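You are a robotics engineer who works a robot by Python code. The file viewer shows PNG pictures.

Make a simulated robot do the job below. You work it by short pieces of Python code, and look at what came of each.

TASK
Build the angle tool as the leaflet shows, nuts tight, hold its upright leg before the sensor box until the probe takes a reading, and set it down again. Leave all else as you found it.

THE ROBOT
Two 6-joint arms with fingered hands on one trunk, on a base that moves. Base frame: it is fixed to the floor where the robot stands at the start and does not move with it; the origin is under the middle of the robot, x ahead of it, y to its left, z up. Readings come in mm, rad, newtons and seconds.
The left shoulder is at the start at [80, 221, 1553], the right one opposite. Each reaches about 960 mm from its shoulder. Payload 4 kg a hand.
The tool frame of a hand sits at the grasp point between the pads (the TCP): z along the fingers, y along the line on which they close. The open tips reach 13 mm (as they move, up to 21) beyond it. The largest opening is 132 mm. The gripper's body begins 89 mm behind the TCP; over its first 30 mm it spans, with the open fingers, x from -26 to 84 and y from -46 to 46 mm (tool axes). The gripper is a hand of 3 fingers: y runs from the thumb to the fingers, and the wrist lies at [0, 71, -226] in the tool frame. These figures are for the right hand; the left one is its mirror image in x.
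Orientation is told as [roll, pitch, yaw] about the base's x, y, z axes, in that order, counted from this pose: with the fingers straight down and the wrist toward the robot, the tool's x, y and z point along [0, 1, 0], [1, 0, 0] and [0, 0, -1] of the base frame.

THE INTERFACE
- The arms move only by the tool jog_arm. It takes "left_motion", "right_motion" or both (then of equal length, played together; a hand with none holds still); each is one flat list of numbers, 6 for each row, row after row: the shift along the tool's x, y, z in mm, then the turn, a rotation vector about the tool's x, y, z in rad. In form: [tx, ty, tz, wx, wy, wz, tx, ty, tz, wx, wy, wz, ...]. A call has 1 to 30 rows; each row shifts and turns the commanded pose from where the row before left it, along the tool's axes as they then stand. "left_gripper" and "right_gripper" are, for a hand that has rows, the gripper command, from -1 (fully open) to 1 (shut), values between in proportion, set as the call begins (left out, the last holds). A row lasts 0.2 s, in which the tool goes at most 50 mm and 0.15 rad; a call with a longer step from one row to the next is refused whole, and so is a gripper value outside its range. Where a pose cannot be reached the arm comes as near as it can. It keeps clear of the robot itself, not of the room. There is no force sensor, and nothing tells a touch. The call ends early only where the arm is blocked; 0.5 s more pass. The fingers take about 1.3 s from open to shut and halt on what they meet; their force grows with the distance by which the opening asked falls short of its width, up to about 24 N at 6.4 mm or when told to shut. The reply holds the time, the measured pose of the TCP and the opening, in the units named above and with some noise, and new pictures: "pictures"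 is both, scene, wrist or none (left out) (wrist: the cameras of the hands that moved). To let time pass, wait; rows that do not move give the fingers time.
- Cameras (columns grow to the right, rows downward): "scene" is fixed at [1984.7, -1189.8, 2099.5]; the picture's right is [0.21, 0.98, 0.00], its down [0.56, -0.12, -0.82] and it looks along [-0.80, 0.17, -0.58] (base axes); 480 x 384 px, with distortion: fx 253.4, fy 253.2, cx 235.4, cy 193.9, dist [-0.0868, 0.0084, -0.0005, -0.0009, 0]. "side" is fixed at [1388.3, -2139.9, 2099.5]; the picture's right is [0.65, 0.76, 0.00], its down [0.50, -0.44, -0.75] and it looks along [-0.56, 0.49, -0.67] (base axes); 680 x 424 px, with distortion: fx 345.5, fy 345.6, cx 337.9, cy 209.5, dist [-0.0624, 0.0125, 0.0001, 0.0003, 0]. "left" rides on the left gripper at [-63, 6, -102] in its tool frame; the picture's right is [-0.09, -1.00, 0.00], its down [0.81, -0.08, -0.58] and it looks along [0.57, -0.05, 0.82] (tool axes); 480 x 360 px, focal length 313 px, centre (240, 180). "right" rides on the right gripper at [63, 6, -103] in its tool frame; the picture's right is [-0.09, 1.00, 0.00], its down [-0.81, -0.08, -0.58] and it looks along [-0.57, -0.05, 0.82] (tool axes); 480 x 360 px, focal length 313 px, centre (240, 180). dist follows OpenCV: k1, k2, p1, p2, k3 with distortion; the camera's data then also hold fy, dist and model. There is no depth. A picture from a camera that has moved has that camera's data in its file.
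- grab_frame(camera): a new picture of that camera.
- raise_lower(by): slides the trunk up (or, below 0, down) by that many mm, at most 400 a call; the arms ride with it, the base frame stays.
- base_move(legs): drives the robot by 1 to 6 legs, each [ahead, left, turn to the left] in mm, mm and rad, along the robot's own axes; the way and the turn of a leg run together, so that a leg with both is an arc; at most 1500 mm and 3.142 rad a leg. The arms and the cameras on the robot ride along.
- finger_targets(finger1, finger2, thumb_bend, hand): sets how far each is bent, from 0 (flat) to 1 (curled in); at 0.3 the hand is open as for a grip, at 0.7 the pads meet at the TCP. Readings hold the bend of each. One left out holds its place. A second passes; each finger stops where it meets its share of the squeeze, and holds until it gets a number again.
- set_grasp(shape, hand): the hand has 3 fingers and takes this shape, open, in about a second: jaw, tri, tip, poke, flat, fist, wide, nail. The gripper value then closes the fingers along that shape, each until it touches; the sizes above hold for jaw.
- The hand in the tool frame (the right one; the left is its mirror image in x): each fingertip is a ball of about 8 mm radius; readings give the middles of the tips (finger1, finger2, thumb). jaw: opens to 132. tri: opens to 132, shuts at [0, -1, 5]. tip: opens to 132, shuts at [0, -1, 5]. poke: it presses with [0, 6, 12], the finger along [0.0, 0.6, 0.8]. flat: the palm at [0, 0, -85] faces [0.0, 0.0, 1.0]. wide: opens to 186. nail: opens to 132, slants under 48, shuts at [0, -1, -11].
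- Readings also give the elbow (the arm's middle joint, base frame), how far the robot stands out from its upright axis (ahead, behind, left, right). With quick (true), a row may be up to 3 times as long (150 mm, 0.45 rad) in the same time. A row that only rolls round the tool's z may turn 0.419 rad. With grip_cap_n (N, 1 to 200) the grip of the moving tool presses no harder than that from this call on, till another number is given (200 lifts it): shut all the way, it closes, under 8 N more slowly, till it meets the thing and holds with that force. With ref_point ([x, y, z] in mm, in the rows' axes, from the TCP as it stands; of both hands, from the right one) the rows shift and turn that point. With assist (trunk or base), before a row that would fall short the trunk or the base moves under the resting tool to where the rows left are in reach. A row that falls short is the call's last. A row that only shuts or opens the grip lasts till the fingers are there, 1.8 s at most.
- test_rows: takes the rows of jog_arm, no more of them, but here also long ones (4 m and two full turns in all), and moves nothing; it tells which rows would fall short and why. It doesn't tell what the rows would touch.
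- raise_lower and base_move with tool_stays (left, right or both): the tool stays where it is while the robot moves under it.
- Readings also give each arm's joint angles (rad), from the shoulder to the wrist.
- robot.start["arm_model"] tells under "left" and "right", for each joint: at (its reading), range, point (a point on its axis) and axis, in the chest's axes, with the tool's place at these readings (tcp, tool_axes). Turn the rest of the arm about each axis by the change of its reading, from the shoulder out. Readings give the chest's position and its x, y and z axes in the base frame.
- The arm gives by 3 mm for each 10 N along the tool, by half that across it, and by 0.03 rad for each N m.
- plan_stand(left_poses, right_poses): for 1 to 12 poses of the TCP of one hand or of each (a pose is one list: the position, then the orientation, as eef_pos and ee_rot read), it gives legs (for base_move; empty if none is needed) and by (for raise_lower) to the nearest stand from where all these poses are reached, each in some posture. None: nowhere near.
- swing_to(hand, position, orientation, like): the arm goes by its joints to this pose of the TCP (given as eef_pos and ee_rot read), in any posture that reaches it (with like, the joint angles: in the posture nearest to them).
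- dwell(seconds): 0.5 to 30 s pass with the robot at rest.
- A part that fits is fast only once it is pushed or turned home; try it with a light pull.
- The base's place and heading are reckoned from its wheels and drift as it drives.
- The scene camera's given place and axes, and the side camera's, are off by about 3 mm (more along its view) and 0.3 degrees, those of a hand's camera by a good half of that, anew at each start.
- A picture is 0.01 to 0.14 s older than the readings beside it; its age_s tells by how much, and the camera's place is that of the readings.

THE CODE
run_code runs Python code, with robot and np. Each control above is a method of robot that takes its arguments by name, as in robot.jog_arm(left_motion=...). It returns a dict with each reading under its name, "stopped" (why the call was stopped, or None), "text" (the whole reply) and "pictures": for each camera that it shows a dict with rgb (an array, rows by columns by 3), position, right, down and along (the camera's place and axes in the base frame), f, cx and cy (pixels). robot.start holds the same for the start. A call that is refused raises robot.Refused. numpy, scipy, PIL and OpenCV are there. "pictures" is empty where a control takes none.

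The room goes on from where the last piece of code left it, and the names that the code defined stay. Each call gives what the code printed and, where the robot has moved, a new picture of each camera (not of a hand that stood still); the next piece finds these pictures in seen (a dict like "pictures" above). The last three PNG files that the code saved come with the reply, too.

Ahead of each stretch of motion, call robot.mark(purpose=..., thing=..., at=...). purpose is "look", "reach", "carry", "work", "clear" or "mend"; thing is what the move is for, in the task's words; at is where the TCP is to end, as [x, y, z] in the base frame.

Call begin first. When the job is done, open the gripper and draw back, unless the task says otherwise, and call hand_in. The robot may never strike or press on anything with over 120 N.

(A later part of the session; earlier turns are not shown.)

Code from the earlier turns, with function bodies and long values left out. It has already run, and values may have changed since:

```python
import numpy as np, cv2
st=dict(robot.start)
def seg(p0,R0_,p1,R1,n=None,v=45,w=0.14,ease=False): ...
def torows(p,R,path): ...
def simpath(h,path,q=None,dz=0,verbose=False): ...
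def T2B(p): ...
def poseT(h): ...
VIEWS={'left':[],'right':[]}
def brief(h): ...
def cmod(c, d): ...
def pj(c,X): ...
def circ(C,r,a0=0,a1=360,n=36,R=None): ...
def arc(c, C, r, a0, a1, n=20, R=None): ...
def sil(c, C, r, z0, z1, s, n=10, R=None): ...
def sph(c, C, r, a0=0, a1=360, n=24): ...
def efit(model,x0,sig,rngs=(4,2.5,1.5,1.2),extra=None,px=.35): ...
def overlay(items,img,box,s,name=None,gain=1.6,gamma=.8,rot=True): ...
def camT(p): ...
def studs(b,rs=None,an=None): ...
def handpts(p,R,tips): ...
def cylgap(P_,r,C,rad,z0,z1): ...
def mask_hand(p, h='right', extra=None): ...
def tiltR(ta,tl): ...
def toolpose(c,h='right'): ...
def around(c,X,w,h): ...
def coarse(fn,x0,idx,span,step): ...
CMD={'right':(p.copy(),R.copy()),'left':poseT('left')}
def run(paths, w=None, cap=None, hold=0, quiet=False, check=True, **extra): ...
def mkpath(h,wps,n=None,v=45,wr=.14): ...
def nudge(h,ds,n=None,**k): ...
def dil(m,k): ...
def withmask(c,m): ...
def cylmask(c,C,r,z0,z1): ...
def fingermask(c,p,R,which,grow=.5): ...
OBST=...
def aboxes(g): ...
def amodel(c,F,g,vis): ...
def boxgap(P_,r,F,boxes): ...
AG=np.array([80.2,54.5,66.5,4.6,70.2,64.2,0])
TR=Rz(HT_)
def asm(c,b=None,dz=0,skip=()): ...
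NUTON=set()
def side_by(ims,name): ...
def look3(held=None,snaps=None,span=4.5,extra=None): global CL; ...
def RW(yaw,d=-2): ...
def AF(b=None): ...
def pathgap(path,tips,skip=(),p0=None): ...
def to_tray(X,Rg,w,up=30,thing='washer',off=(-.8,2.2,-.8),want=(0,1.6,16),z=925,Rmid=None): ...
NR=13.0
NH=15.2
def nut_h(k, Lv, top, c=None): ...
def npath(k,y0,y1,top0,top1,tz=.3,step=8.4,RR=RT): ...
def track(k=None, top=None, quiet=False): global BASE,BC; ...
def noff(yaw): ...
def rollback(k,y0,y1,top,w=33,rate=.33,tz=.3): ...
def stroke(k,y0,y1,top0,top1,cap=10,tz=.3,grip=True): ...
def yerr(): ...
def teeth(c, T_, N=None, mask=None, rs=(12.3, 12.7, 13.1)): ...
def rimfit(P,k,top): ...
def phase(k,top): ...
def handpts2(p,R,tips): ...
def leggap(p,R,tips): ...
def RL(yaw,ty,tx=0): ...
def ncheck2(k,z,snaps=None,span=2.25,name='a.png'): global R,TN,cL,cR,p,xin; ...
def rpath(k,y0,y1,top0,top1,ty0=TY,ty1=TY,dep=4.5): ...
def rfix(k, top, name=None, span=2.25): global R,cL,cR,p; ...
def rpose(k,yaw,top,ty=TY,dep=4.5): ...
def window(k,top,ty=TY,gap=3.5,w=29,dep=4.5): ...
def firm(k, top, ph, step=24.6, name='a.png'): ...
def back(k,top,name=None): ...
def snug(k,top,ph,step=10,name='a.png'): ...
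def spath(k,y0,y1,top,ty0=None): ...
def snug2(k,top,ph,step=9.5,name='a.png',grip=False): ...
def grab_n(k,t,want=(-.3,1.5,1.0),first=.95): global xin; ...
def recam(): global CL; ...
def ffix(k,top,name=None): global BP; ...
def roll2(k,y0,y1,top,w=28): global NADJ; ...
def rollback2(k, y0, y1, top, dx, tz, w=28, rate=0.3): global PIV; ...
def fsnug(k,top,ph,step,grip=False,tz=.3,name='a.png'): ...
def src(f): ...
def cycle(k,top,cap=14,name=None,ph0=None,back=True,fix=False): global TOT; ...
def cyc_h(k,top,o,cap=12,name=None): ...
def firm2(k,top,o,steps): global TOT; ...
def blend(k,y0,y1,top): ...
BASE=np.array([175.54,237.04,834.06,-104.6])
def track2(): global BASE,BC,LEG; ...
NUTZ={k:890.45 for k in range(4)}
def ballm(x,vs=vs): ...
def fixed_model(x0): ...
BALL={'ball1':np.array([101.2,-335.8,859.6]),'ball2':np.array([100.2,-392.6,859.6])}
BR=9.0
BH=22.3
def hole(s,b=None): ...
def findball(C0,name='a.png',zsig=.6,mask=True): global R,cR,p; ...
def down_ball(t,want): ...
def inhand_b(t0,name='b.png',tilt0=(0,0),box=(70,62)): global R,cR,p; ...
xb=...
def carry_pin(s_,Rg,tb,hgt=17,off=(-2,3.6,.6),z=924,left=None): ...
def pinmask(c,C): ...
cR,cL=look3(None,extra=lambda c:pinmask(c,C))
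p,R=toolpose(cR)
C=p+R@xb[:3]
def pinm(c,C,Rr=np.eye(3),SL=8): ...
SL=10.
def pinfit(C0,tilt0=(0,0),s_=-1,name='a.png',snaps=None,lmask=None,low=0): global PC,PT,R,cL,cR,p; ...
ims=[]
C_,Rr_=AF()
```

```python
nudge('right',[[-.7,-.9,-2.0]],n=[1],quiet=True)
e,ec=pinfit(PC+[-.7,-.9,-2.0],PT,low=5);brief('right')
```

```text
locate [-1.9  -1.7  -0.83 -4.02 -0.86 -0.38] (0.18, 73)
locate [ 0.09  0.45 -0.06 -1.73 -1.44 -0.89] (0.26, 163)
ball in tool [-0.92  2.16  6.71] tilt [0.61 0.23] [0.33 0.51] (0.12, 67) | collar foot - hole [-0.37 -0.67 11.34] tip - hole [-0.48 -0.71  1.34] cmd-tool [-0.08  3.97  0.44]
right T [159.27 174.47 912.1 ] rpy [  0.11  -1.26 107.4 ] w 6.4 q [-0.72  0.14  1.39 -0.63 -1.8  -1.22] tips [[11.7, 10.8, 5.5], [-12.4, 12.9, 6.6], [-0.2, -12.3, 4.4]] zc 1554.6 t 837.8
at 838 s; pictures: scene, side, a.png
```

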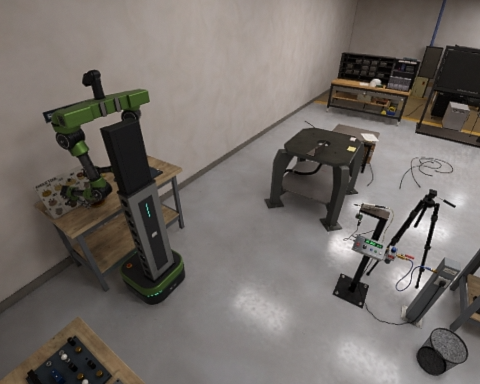

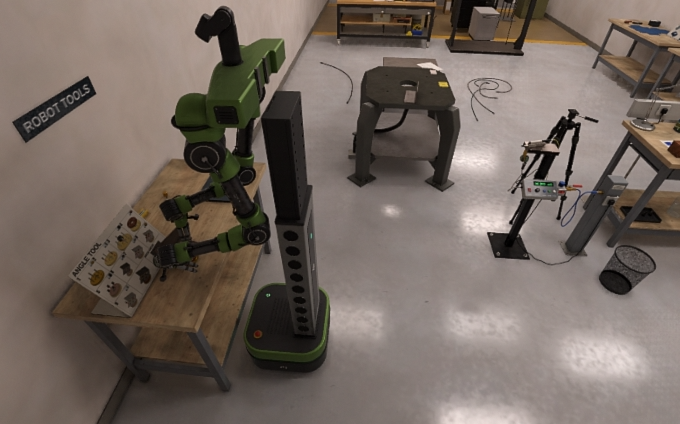

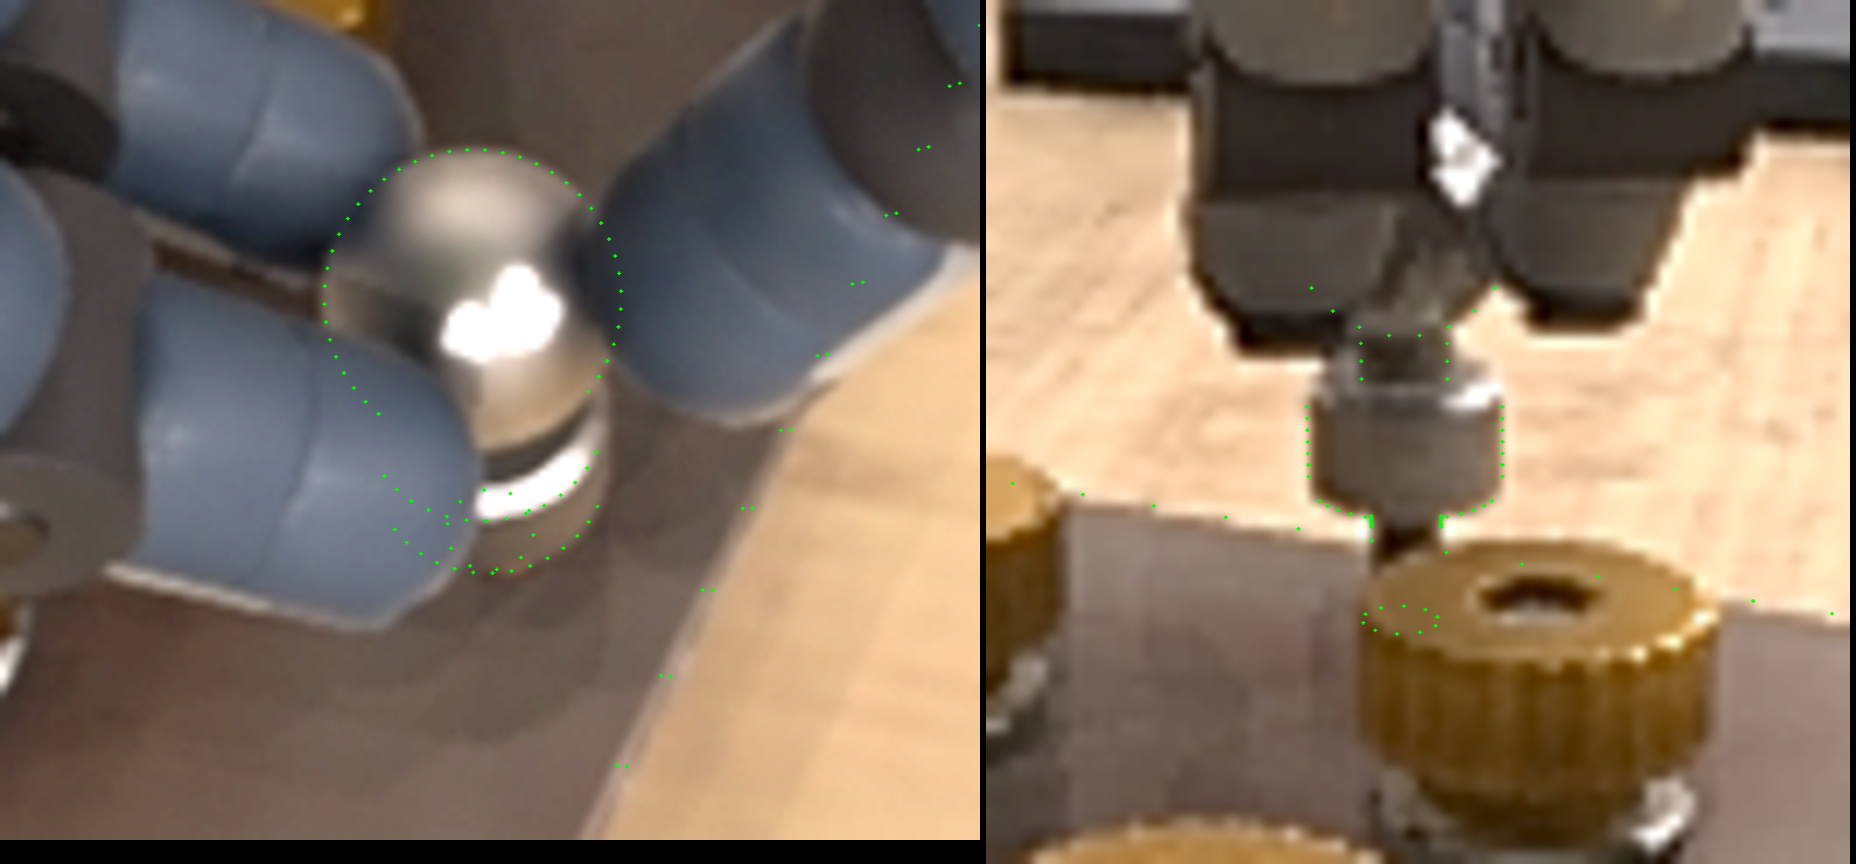

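```python
nudge('right',[[.1,0,-2.3],[.1,0,-4.6]],n=[1,1],quiet=True)
e,ec=pinfit(PC+[0,0,-4.4],PT,low=9);brief('right')
```

```text
locate [-3.04 -2.09 -0.68 -4.71  0.68 -1.9 ] (0.23, 69)
locate [-0.1   0.66 -0.08 -2.4  -0.56 -2.13] (0.24, 167)
ball in tool [-1.64  1.08  5.68] tilt [ 0.8  -2.15] [1.18 1.23] (0.27, 33) | collar foot - hole [1.24 0.19 9.33] tip - hole [ 1.11  0.57 -0.66] cmd-tool [-0.64  3.2  -1.12]
right T [161.31 175.28 908.8 ] rpy [  0.    -1.38 107.4 ] w 4.0 q [-0.72  0.14  1.38 -0.62 -1.79 -1.21] tips [[11.9, 7.7, 4.0], [-12.4, 7.5, 4.3], [-0.4, -6.7, 1.6]] zc 1554.6 t 838.7
at 839 s; pictures: scene, side, a.png
```

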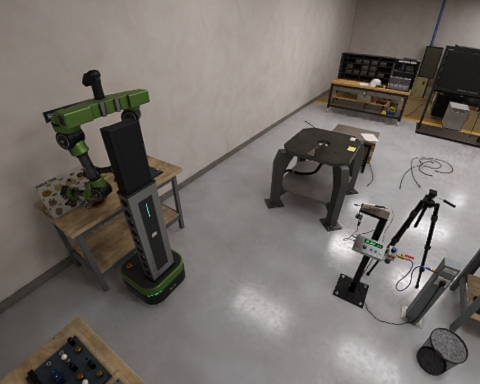

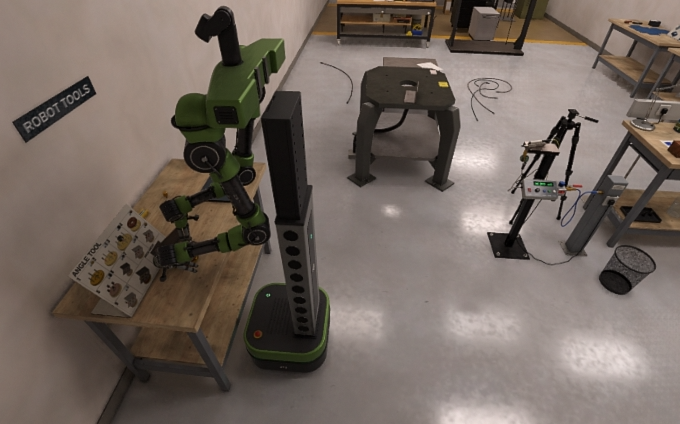

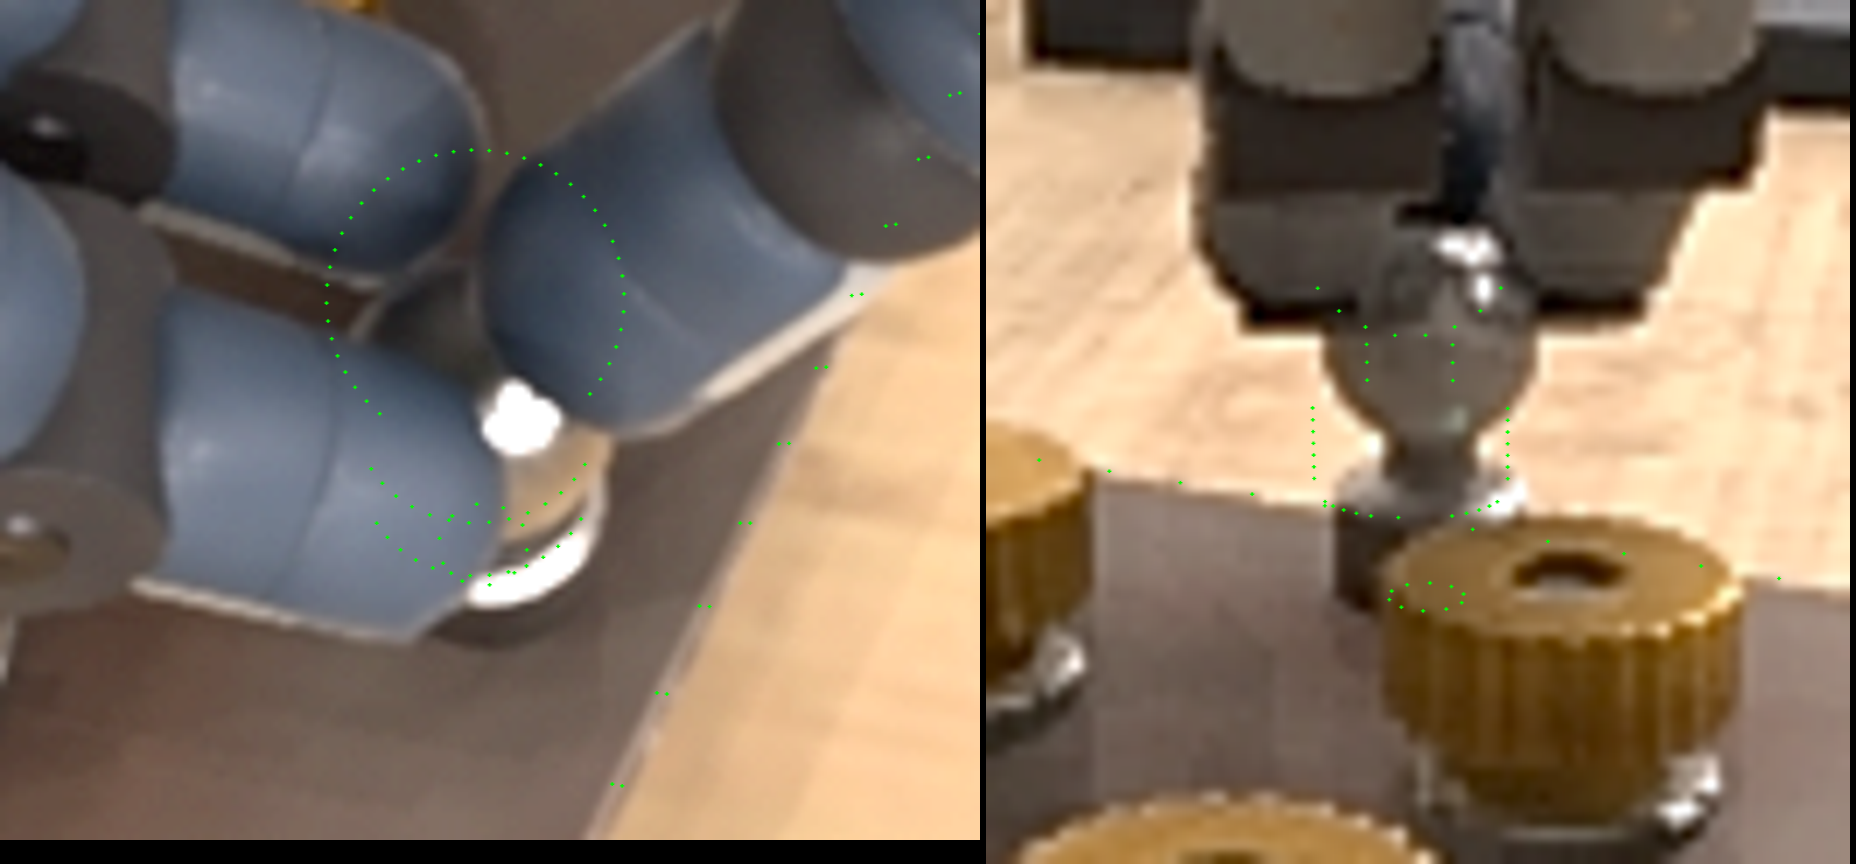

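```python
def seatfit(s_,name='a.png',snaps=None,useR=True,z0=0):
    global cR,cL,p,R
    C0=hole(s_)+[0,0,BH+z0];cR,cL=look3(None,snaps=snaps,extra=lambda c:pinmask(c,C0),span=3);p,R=toolpose(cR)
    a=withmask(cR,fingermask(cR,p,R,[0,1,2],.5));m=fingermask(cL,p,R,[0,1,2],1.5)
    for j in NUTON:
        S_=np.r_[studs(BASE)[j][:2],NUTZ[j]]
        if np.linalg.norm(S_-cL['o'])<np.linalg.norm(C0-cL['o']): m=m|dil(cylmask(cL,S_,NR,-NH,0),1)
    b=withmask(cL,m)
    def f(x):
        C=x[:3];Rr=tiltR(x[3],x[4]);e=pj(a,(C-[0,0,10])[None])[0]-pj(a,C[None])[0];an=np.degrees(np.arctan2(e[1],e[0]))
        o=[(a,sph(a,C,BR,an+45,an+315,40)),(a,arc(a,C-Rr@[0,0,BH-8],8,-60,60,14,Rr)),(a,arc(a,C-Rr@[0,0,BH],8,-60,60,14,Rr))] if useR else []
        for s in(1,-1): o+=[(b,sil(b,C,8,-BH+1,-BH+7,s,7,Rr)),(b,sil(b,C,3.5,-13,-10,s,3,Rr))]
        o+=[(b,sph(b,C,BR,-60,240,36))]
        return o
    x0=coarse(f,np.r_[C0,0,0],(0,2),(1.5,3),(.5,.5));x,sd,q=efit(f,x0,[1.5,.7,2,1.5,1.5],(2,1.5,1))
    print('ball - hole',x[:3]-hole(s_),'=> collar foot over the plate',round(x[2]-hole(s_)[2]-BH,2),'tilt',x[3:],sd[:3],q,'| ball in tool',R.T@(x[:3]-p))
    it=f(x)+[(b,arc(b,x[:3]-[0,0,BH],8,-90,90,14))];it=[(cR if c is a else cL,X) for c,X in it]+asm(cR)+asm(cL)
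    side_by([overlay(it,cR['img'],around(cR,x[:3]-[0,0,10],70,60),7,gain=2.1),overlay(it,cL['img'],around(cL,x[:3]-[0,0,10],*((36,36) if s_<0 else (72,72))),12 if s_<0 else 6,gain=1.5,gamma=.75)],name);return x
x=seatfit(-1)
```

```text
locate [-2.91 -2.09 -0.59 -3.8   0.77 -2.02] (0.23, 66)
locate [-0.11  0.66 -0.07 -2.37 -0.53 -2.03] (0.24, 166)
ball - hole [-0.13 -0.8  22.46] => collar foot over the plate 0.16 tilt [-0.12 -0.33] [0.11 0.1  0.14] (0.12, 49) | ball in tool [ 0.09  1.24 14.86]
at 839 s; pictures: a.png
```

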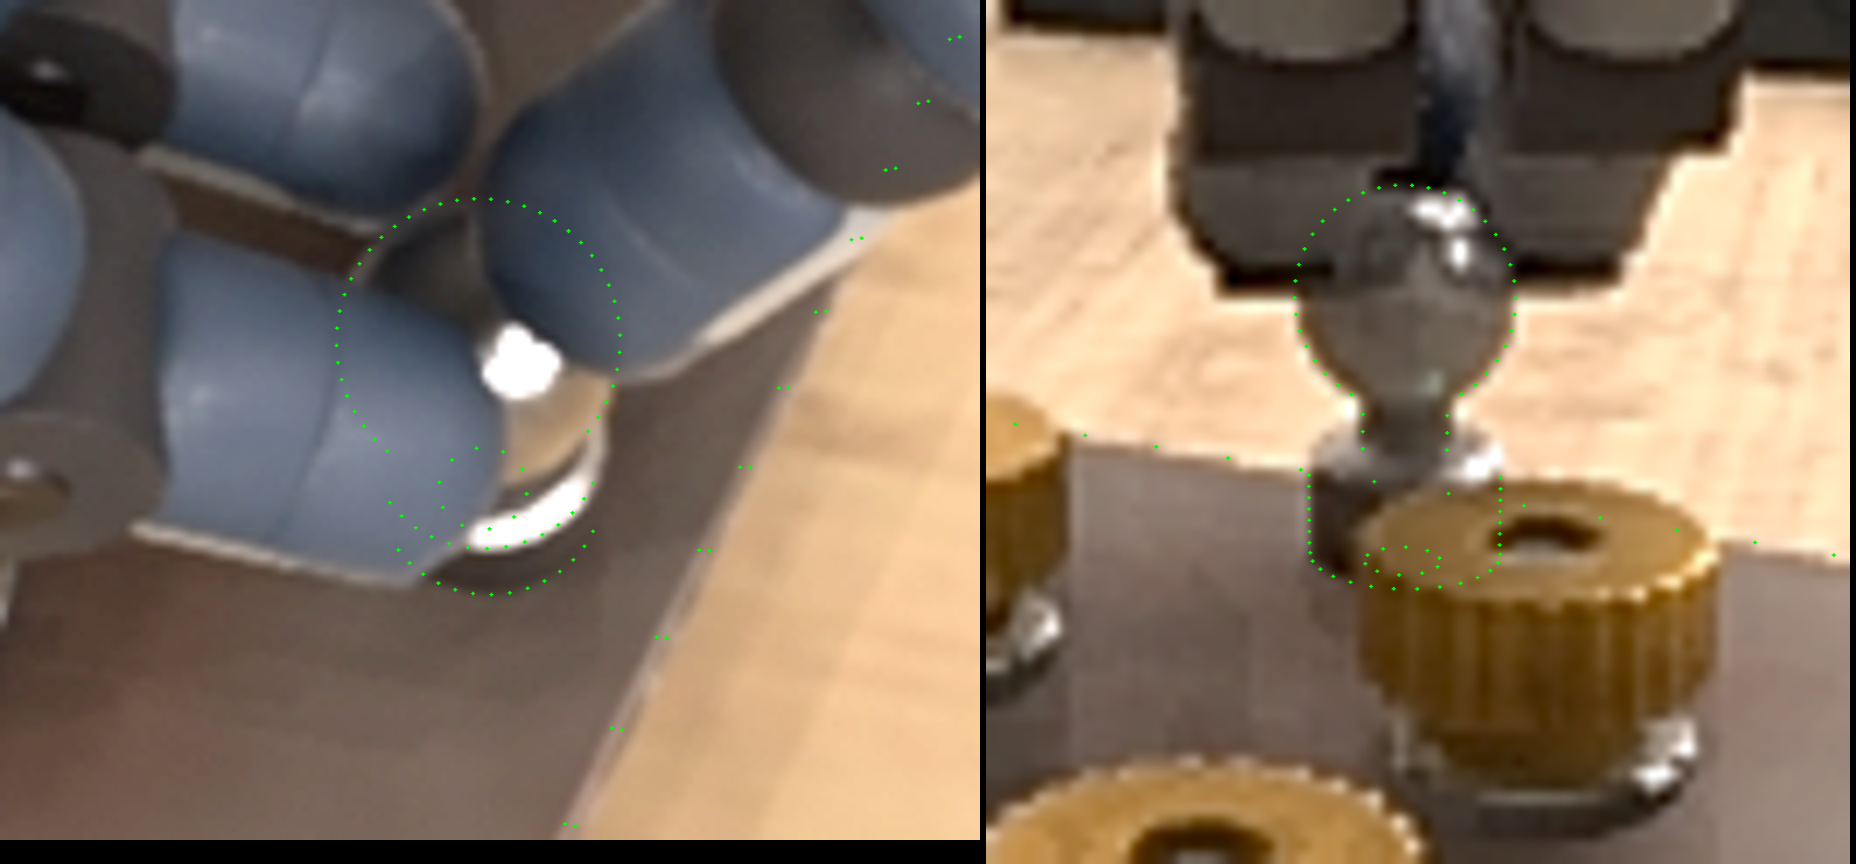

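```python
robot.mark(purpose='work',thing='ball pin (first): push home',at=list(T2B(CMD['right'][0]-[0,0,4])))
nudge('right',[[0,0,-4.5]],n=[2],w=0,cap=200,quiet=True)
x=seatfit(-1);print('cmd-tool',CMD['right'][0]-p);brief('right');print(track2())
```

```text
locate [-2.51 -2.26 -0.47 -3.5   0.5  -2.1 ] (0.17, 68)
locate [-0.73  0.66  0.25 -2.2  -0.95 -1.53] (0.25, 161)
ball - hole [-0.   -0.72 22.46] => collar foot over the plate 0.16 tilt [ 0.03 -0.02] [0.11 0.13 0.14] (0.09, 49) | ball in tool [ 0.02  1.15 14.8 ]
cmd-tool [-0.71  3.11 -5.59]
right T [161.31 175.28 908.6 ] rpy [ -0.11  -1.49 107.4 ] w 4.5 q [-0.72  0.15  1.38 -0.62 -1.78 -1.21] tips [[11.9, 7.7, 4.0], [-12.4, 7.5, 4.3], [0.2, -5.9, 2.0]] zc 1555.1 t 839.5
[ 0.6  0.2  0.  -0. ]
at 840 s; pictures: scene, side, a.png
```

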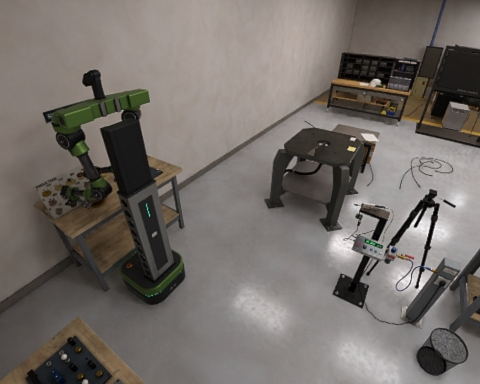

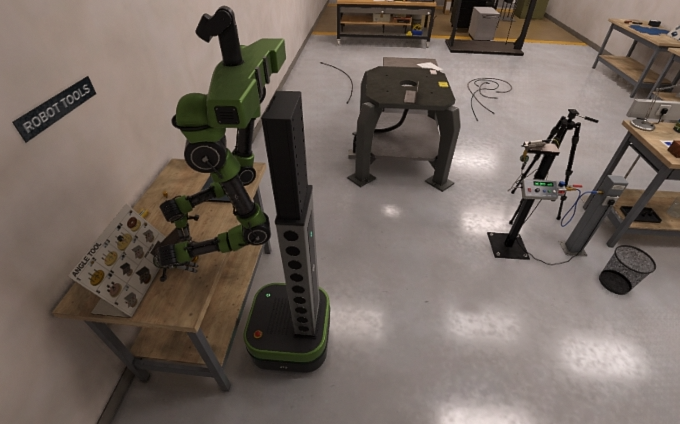

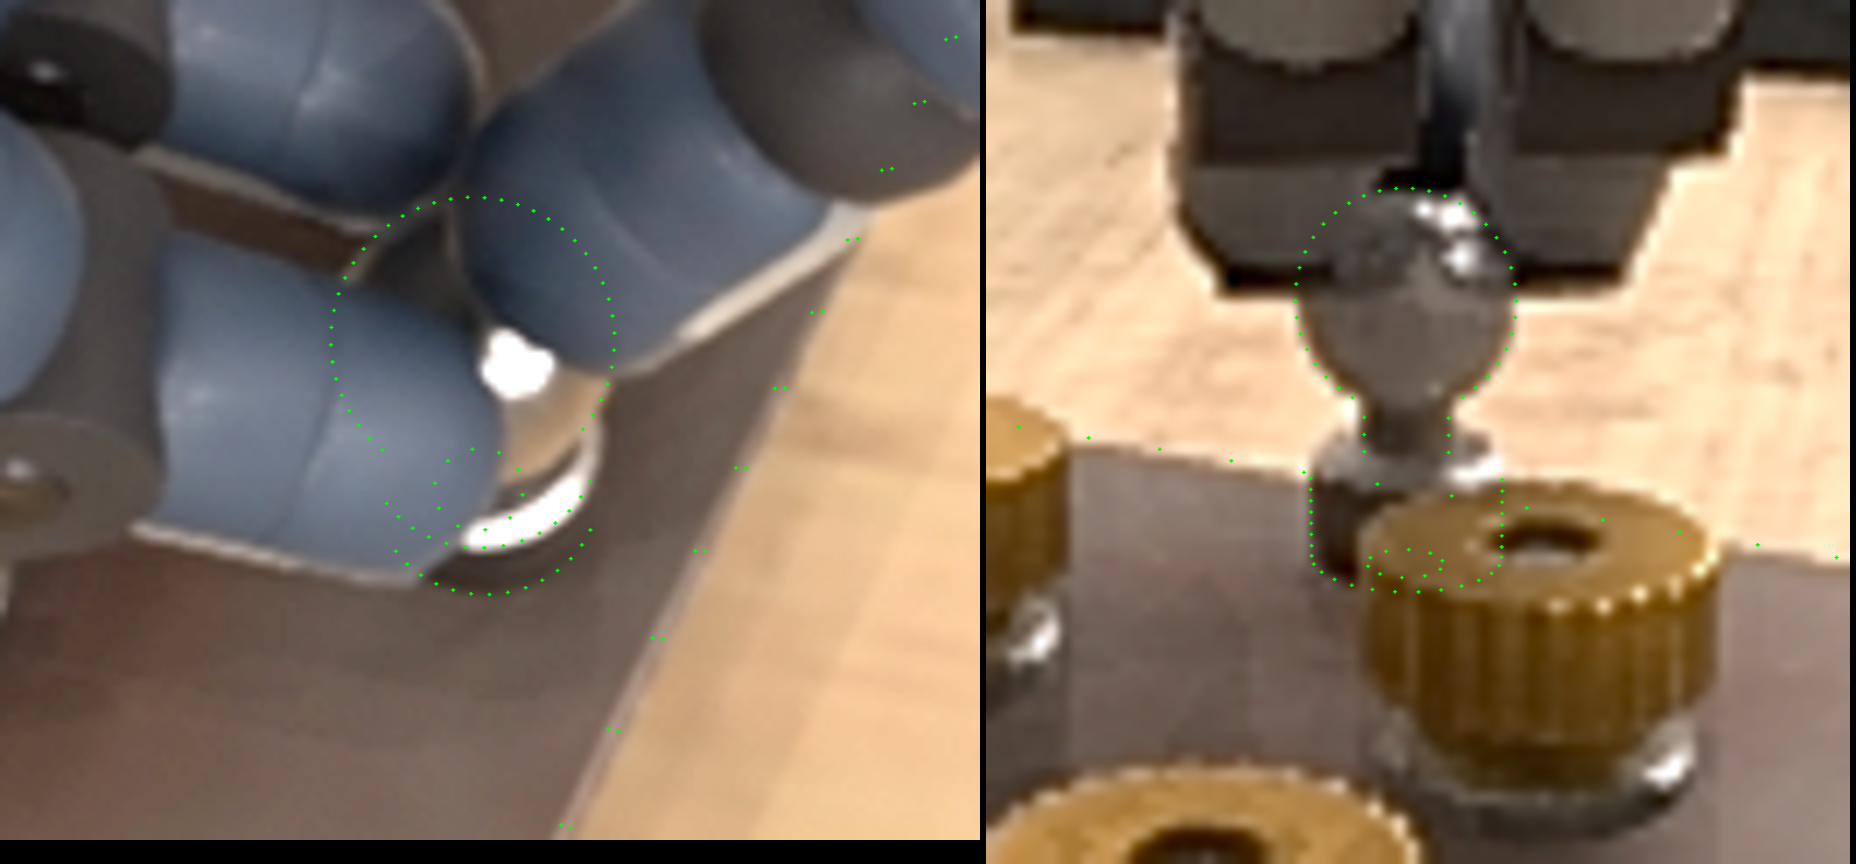

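```python
PINS={-1}
def asmgap(p,R,tips,skip=()):
    P_,r=handpts(p,R,tips);g={'leg':boxgap(P_,r,AF(),aboxes(AG)[1:]).min(),'plate':boxgap(P_,r,AF(),aboxes(AG)[:1]).min()}
    for k,s_ in enumerate(studs(BASE)):
        if k not in skip: g['s%d'%k]=cylgap(P_,r,s_,13,s_[2]+37,NUTZ[k]).min()
    for s_ in PINS:
        if 'p%d'%s_ not in skip:
            H_=hole(s_);g['p%d'%s_]=min(cylgap(P_,r,H_,8,H_[2],H_[2]+8).min(),(np.linalg.norm(P_-H_-[0,0,BH],axis=1)-r-BR).min())
    return {k:round(float(v),1) for k,v in g.items()}
robot.mark(purpose='clear',thing='ball pin (first)',at=list(T2B(CMD['right'][0]+[0,0,20])))
to_tray(BALL['ball2']+[2,1.3,0],RW(105),26,up=20,thing='ball pin (second)',off=(1.6,-.2,-7.2),want=(0,1.9,27))
t=findball(BALL['ball2']+[2,1.3,.4])
```

```text
up (-2.6, 'p-1', array([159., 177., 908.]))
way (7.6, 'p-1', array([157., 155., 923.]))
right T [  99.68 -398.2   888.5 ] rpy [ -0.06  -1.32 104.42] w 27.0 q [ 0.82  0.04  1.45 -0.39 -0.91 -2.49] tips [[12.1, 20.8, 5.7], [-12.4, 20.9, 5.7], [-0.5, -21.8, 3.9]] zc 1554.6 t 844.6
ball [ 102.54 -390.83  860.25] (0.08, 35) in tool [-3.72  5.68 27.99] | free depth [-3.49  5.68 27.61] (0.08, 34) cmd-tool [ 4.07  3.72 -8.76]
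at 845 s; pictures: scene, right, side, a.png
```

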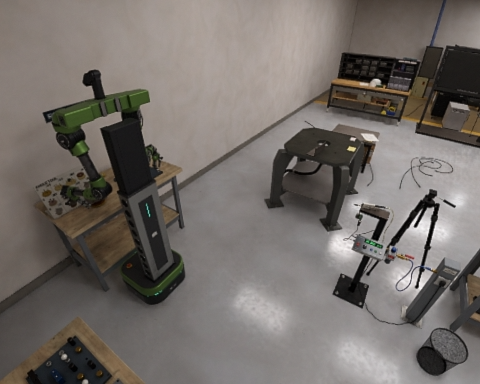

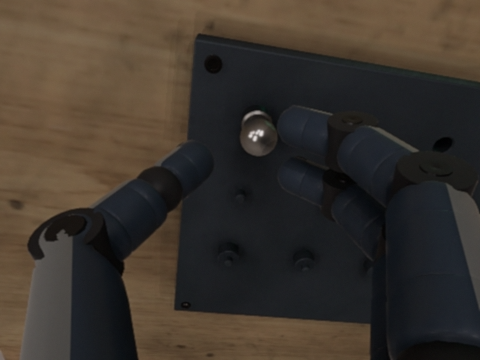

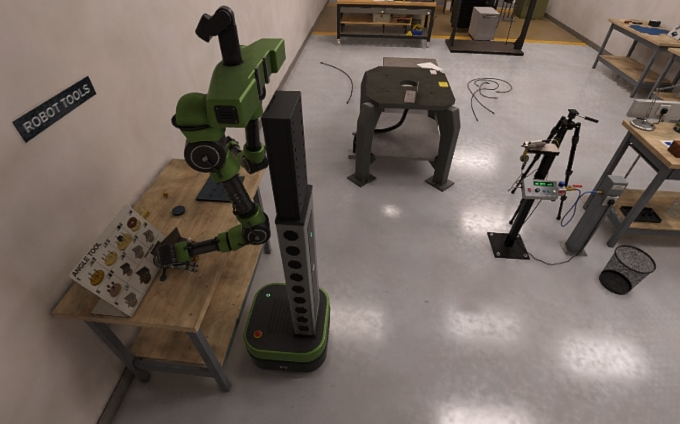

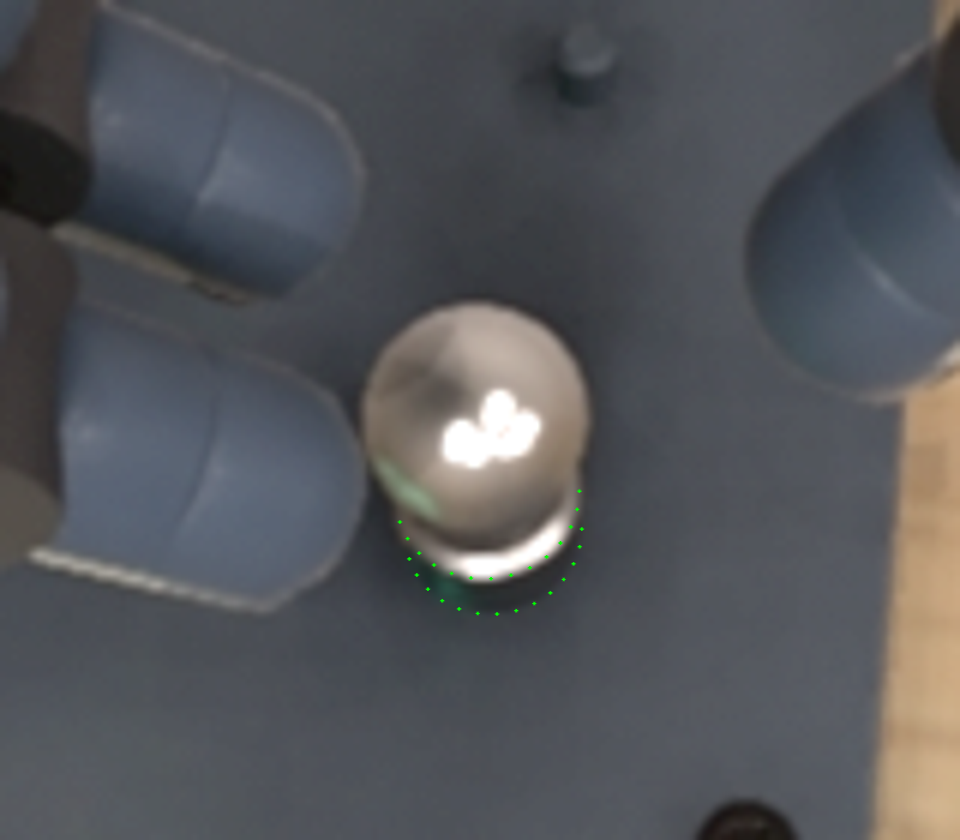

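```python
want=np.array([-.2,1.9,3.7])
def down_ball(t,want):
    d=R@(t-want-[0,0,10]);d[:2]*=.9;nudge('right',[d*[.8,.8,.2],d],n=[1,1],quiet=True)
    p_,R_=poseT('right');t=findball(p_+R_@(want+[0,0,10]),name=None)
    d=R@(t-want);d[:2]*=.8;nudge('right',[d],n=[2],quiet=True)
    p_,R_=poseT('right');return findball(p_+R_@want,zsig=1.5)
t=down_ball(t,want);brief('right')
```

```text
ball [ 102.78 -390.47  859.69] (0.11, 39) in tool [ 0.9   1.74 12.95] | free depth [ 1.26  1.75 12.37] (0.09, 39) cmd-tool [ 2.56  2.43 -7.46]
ball [ 102.39 -390.26  860.68] (0.1, 35) in tool [1.38 1.69 2.96] | free depth [1.47 1.68 2.83] (0.1, 35) cmd-tool [ 1.69  1.64 -7.71]
right T [ 104.04 -391.14  863.2 ] rpy [  0.    -1.55 104.36] w 27.0 q [ 0.81  0.05  1.36 -0.42 -0.85 -2.44] tips [[12.1, 20.8, 5.7], [-12.4, 20.9, 5.7], [-0.5, -21.8, 3.9]] zc 1554.6 t 846.4
at 846 s; pictures: scene, right, side, a.png
```

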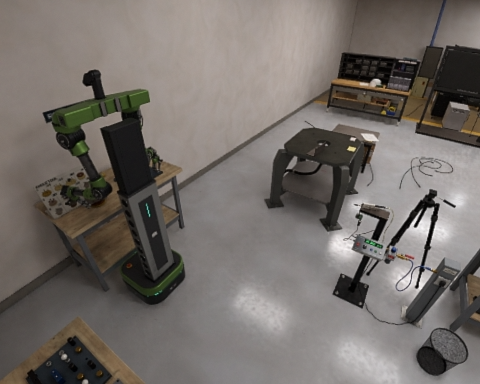

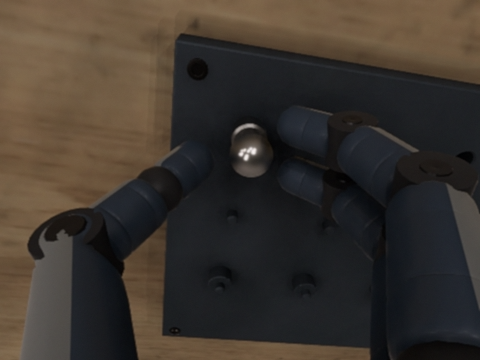

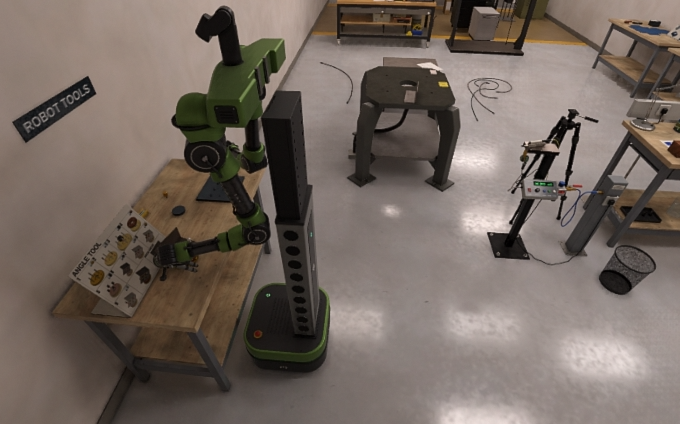

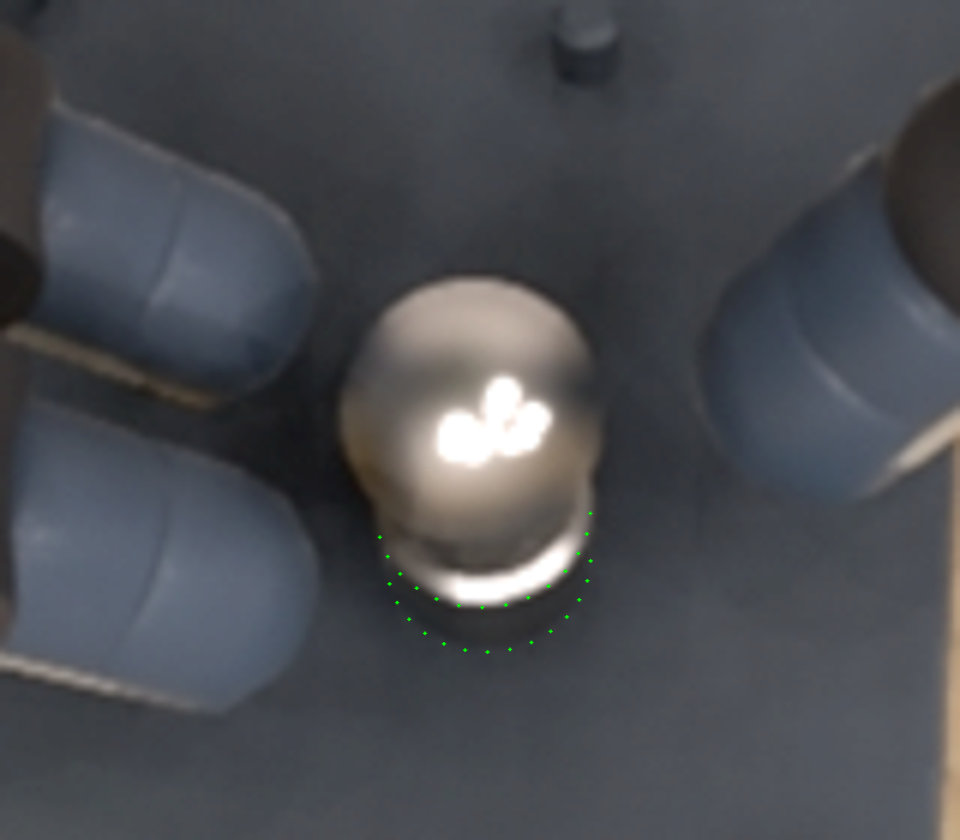

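```python
nudge('right',[[0,0,0]],n=[1],w=0,cap=8,hold=1)
xb=inhand_b(t,'a.png')
if abs(xb[0])<2.5 and abs(xb[1]-2)<3:
    robot.mark(purpose='carry',thing='ball pin (second)',at=list(T2B(hole(1)+[0,0,BH+4])))
    nudge('right',[[0,0,7],[0,0,14],[0,0,32]],n=[1,1,1],quiet=True)
    xb=inhand_b(xb[:3],tilt0=xb[3:]);brief('right')
```

```text
right T [ 104.04 -391.14  863.  ] rpy [  0.    -1.55 104.36] w 10.3 q [ 0.81  0.05  1.36 -0.42 -0.85 -2.44] tips [[12.3, 12.1, 5.1], [-12.7, 11.2, 5.1], [0.2, -14.8, 4.1]] zc 1554.6 t 848.0
ball in tool [1.03 1.22 2.93] tilt [-1.45 -0.29] [0.56 0.6 ] (0.11, 33)
ball in tool [1.01 1.13 3.07] tilt [-10.99  -3.43] [0.45 0.6 ] (0.13, 30)
right T [ 103.13 -391.79  894.8 ] rpy [  0.06  -1.43 104.48] w 10.1 q [ 0.81  0.03  1.48 -0.39 -0.94 -2.48] tips [[12.3, 12.1, 5.1], [-12.7, 11.2, 5.1], [0.2, -14.8, 4.1]] zc 1554.6 t 849.2
at 849 s; pictures: scene, right, side, a.png, b.png
```

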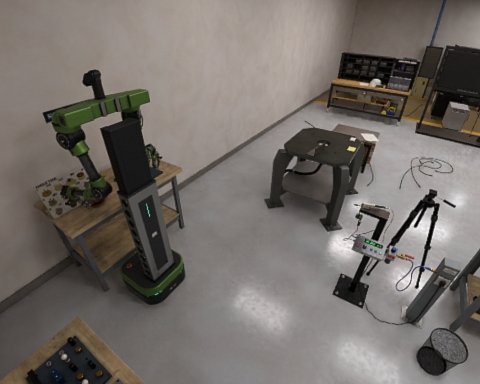

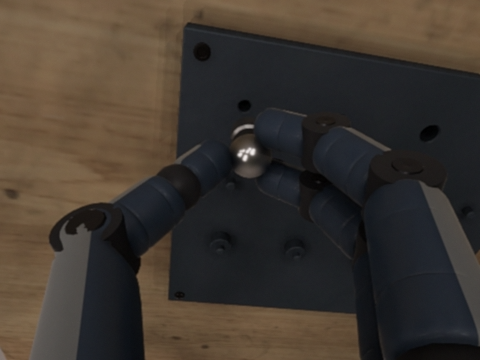

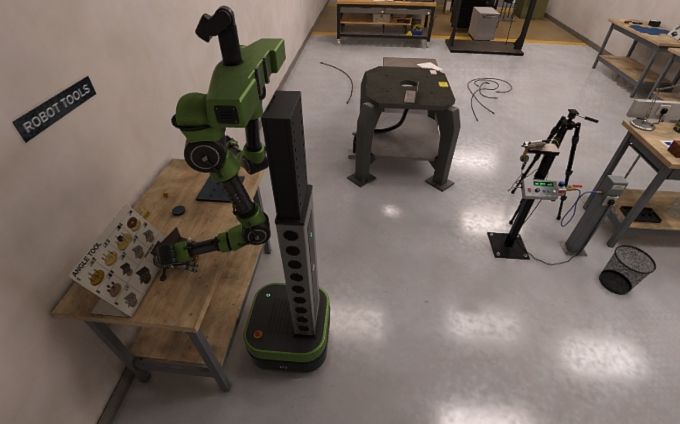

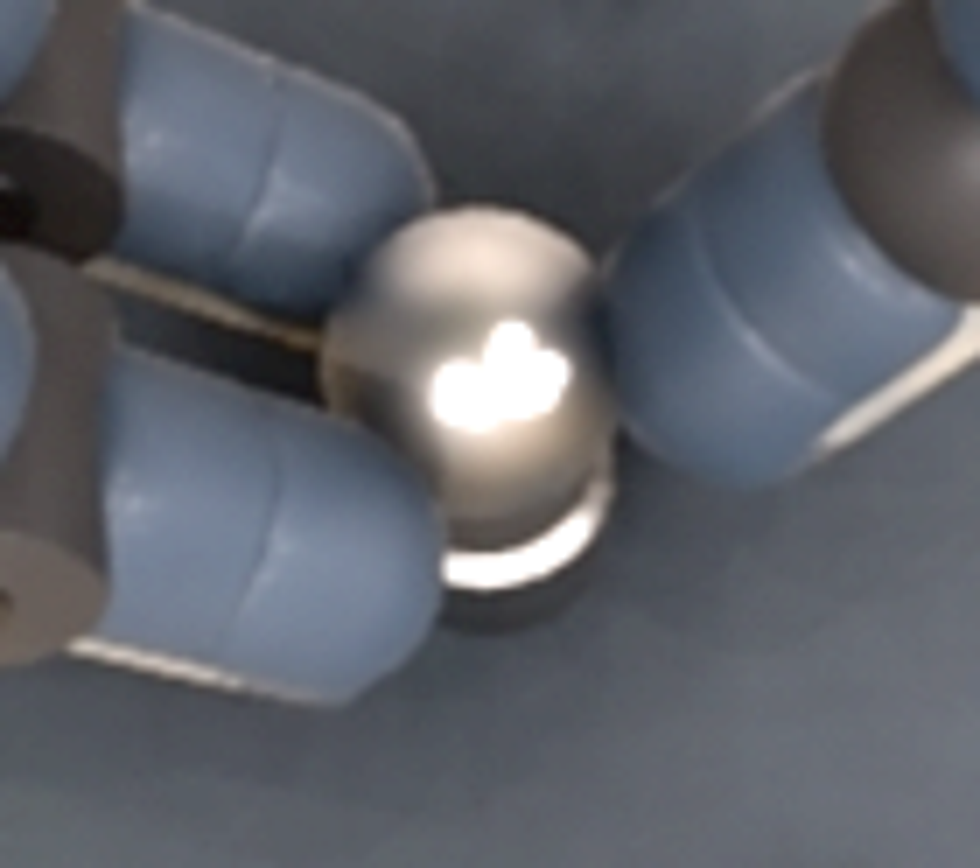

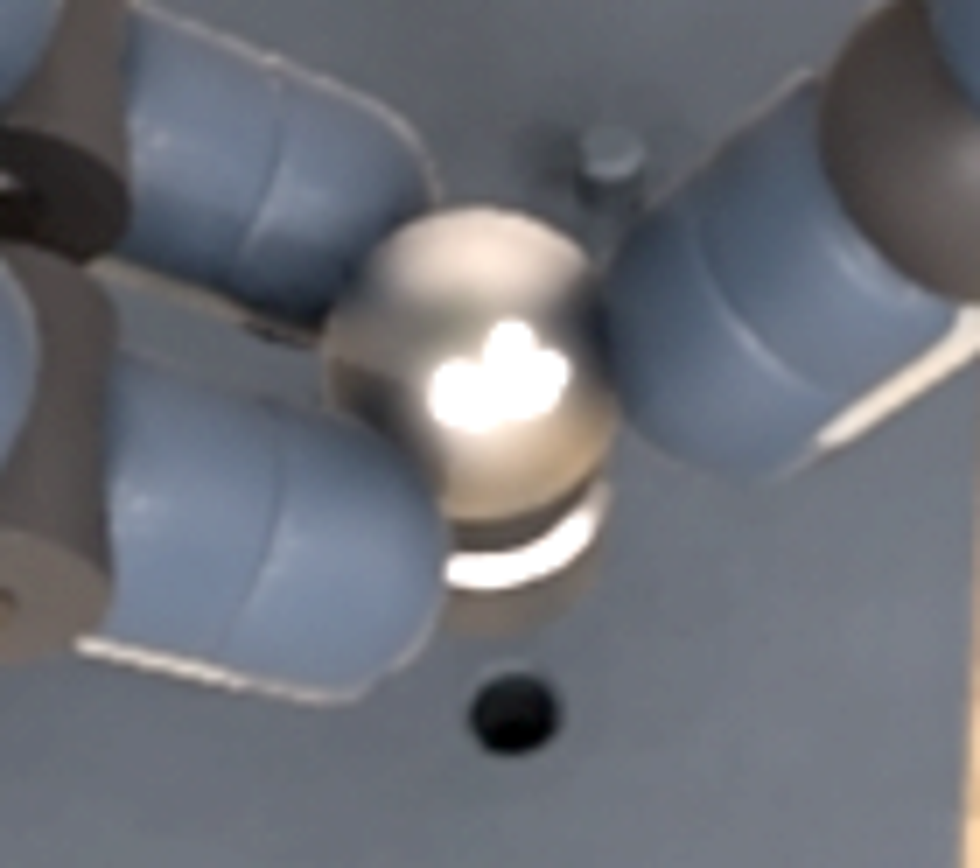

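```python
OBST.pop('ball2',None);xb=np.array([.8,1.15,3.6,0,0]);track2();print(BASE)
Rg=RW(84);off=np.array([-2.6,3.6,1.2]);H_=hole(1)+[0,-.3,0];tg=H_+[0,0,BH+SL+7]-Rg@xb[:3]+off;p0,R0_=CMD['right']
u=AF()[1][:,1];ux=AF()[1][:,0]
A_=hole(-1)-u*45-ux*5;B_=hole(1)-u*14
wps=[(p0+[4,44,20],RW(104)),(np.r_[A_[:2]+off[:2],947],RW(108)),(np.r_[(hole(-1)+u*25)[:2]+off[:2],947],RW(103)),(np.r_[B_[:2]+off[:2],936],RW(86)),(tg,Rg)]
path=mkpath('right',wps,v=45,wr=.14);tips=np.array(st['right_fingertips']);print(len(path),pathgap(path,tips))
print([float(m) for m in simpath('right',[(T2B(a),TR@b) for a,b in path+[(tg-[0,0,18],Rg)]])[0]])
def handgap(pa,Ra,ta,pb,Rb,tb):
    A,ra=handpts(pa,Ra,ta);B,rb=handpts(pb,Rb,tb);return round(float((np.linalg.norm(A[:,None]-B[None],axis=2)-ra[:,None]-rb[None]).min()),1)
pl,Rl=poseT('left');tl=np.array(st['left_fingertips'])
print([handgap(a-off,b,tips,pl,Rl,tl) for a,b in path[-5:]+[(tg-[0,0,18],Rg)]])
def pingap(C):
    P_=np.array([C-[0,0,z] for z in (0,15,18,21,24,27,30)]);r=np.array([9,8,8,8,3,3,3]);g={}
    for k,s_ in enumerate(studs(BASE)): g['s%d'%k]=cylgap(P_,r,s_,13,s_[2]+37,NUTZ[k]).min()
    g['p']=(np.linalg.norm(P_-hole(-1)-[0,0,BH],axis=1)-r-BR).min();g['plate']=boxgap(P_,r,AF(),aboxes(AG)).min();k=min(g,key=g.get);return k,round(float(g[k]),1)
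a0=CMD['right'];gs=[]
for b in path:
    gs.append(min((pingap(q_[0]-off+q_[1]@xb[:3]) for q_ in seg(a0[0],a0[1],b[0],b[1],n=5)),key=lambda t:t[1]));a0=b
print(gs[-8:])
print(robot.test_rows(right_motion=torows(*CMD['right'],path+[(tg-[0,0,18],Rg)]))['text'])
```

```text
[ 175.73  238.55  834.06 -105.2 ]
19 (18.3, 's1', array([189., 302., 915.]))
[0.57, 0.61, 0.71, 0.81, 0.78, 0.7, 0.61, 0.52, 0.43, 0.34, 0.26, 0.2, 0.14, 0.11, 0.08, 0.05, 0.04, 0.06, 0.16, 0.25]
[124.1, 95.6, 68.1, 40.0, 20.6, 13.7]
[('p', 73.9), ('p', 35.7), ('p', 9.2), ('p', 7.1), ('s3', 20.3), ('s2', 15.9), ('s2', 14.5), ('plate', 6.3)]
every row is in reach
right fingertips at the last pose, as now bent (base frame): [[118.0, -2025.0, 891.0], [98.0, -2039.0, 892.0], [92.0, -2012.0, 892.0]]
at 849 s; pictures: scene, side
```

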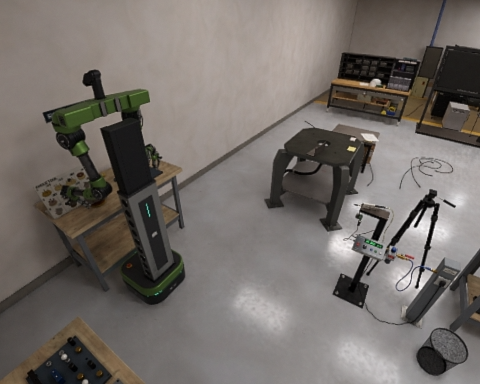

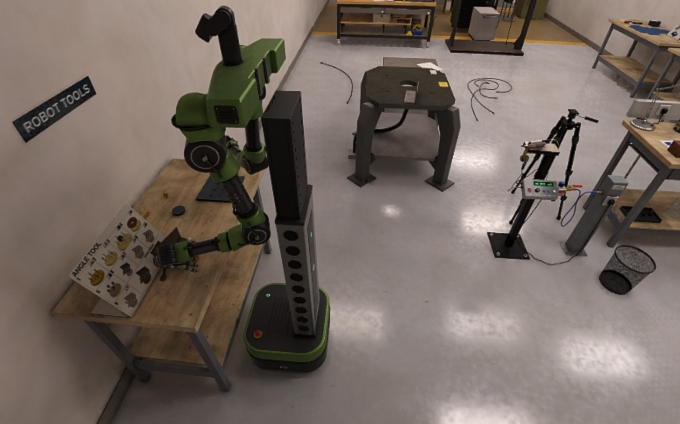

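```python
A_=hole(-1)-u*45+ux*10
wps=[(p0+[4,44,20],RW(104)),(np.r_[A_[:2]+off[:2],944],RW(110)),(np.r_[(hole(-1)+u*25+ux*13)[:2]+off[:2],946],RW(104)),(np.r_[B_[:2]+off[:2],936],RW(87)),(tg,Rg)]
path=mkpath('right',wps,v=45,wr=.14);print(len(path),pathgap(path,tips))
a0=CMD['right'];gs=[]
for b in path:
    gs.append(min((pingap(q_[0]-off+q_[1]@xb[:3]) for q_ in seg(a0[0],a0[1],b[0],b[1],n=5)),key=lambda t:t[1]));a0=b
print(gs[-8:])
run({'right':path})
print(track2())
p,R=poseT('right');e,ec=pinfit(p+R@xb[:3]+[-1.5,-1,-.5],(0,0),s_=1)
```

```text
19 (18.3, 's1', array([189., 302., 915.]))
[('p', 74.6), ('p', 34.5), ('p', 9.6), ('p', 8.0), ('s0', 16.6), ('s1', 15.2), ('s1', 14.6), ('plate', 6.3)]
right T [190.88 298.82 914.5 ] rpy [-0.   -1.49 83.5 ] w 10.1 q [-0.83  0.58  0.75 -0.4  -1.87 -0.64] tips [[12.3, 12.1, 5.1], [-12.7, 11.2, 5.1], [0.1, -13.8, 3.3]] zc 1555.9 t 854.5
[-0.2 -0.7  0.  -0.2]
locate [-2.58  0.07 -0.33 -4.72 -1.47  4.  ] (0.15, 58)
locate [ 2.26  1.6   1.38 -0.5  -2.66 -1.15] (0.32, 115)
ball in tool [0.88 1.61 3.01] tilt [-1.88  1.58] [0.49 0.65] (0.09, 38) | collar foot - hole [-1.93 -0.86 18.1 ] tip - hole [-1.6  -1.13  8.11] cmd-tool [0.08 4.24 0.7 ]
at 855 s; pictures: scene, right, side, a.png
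```

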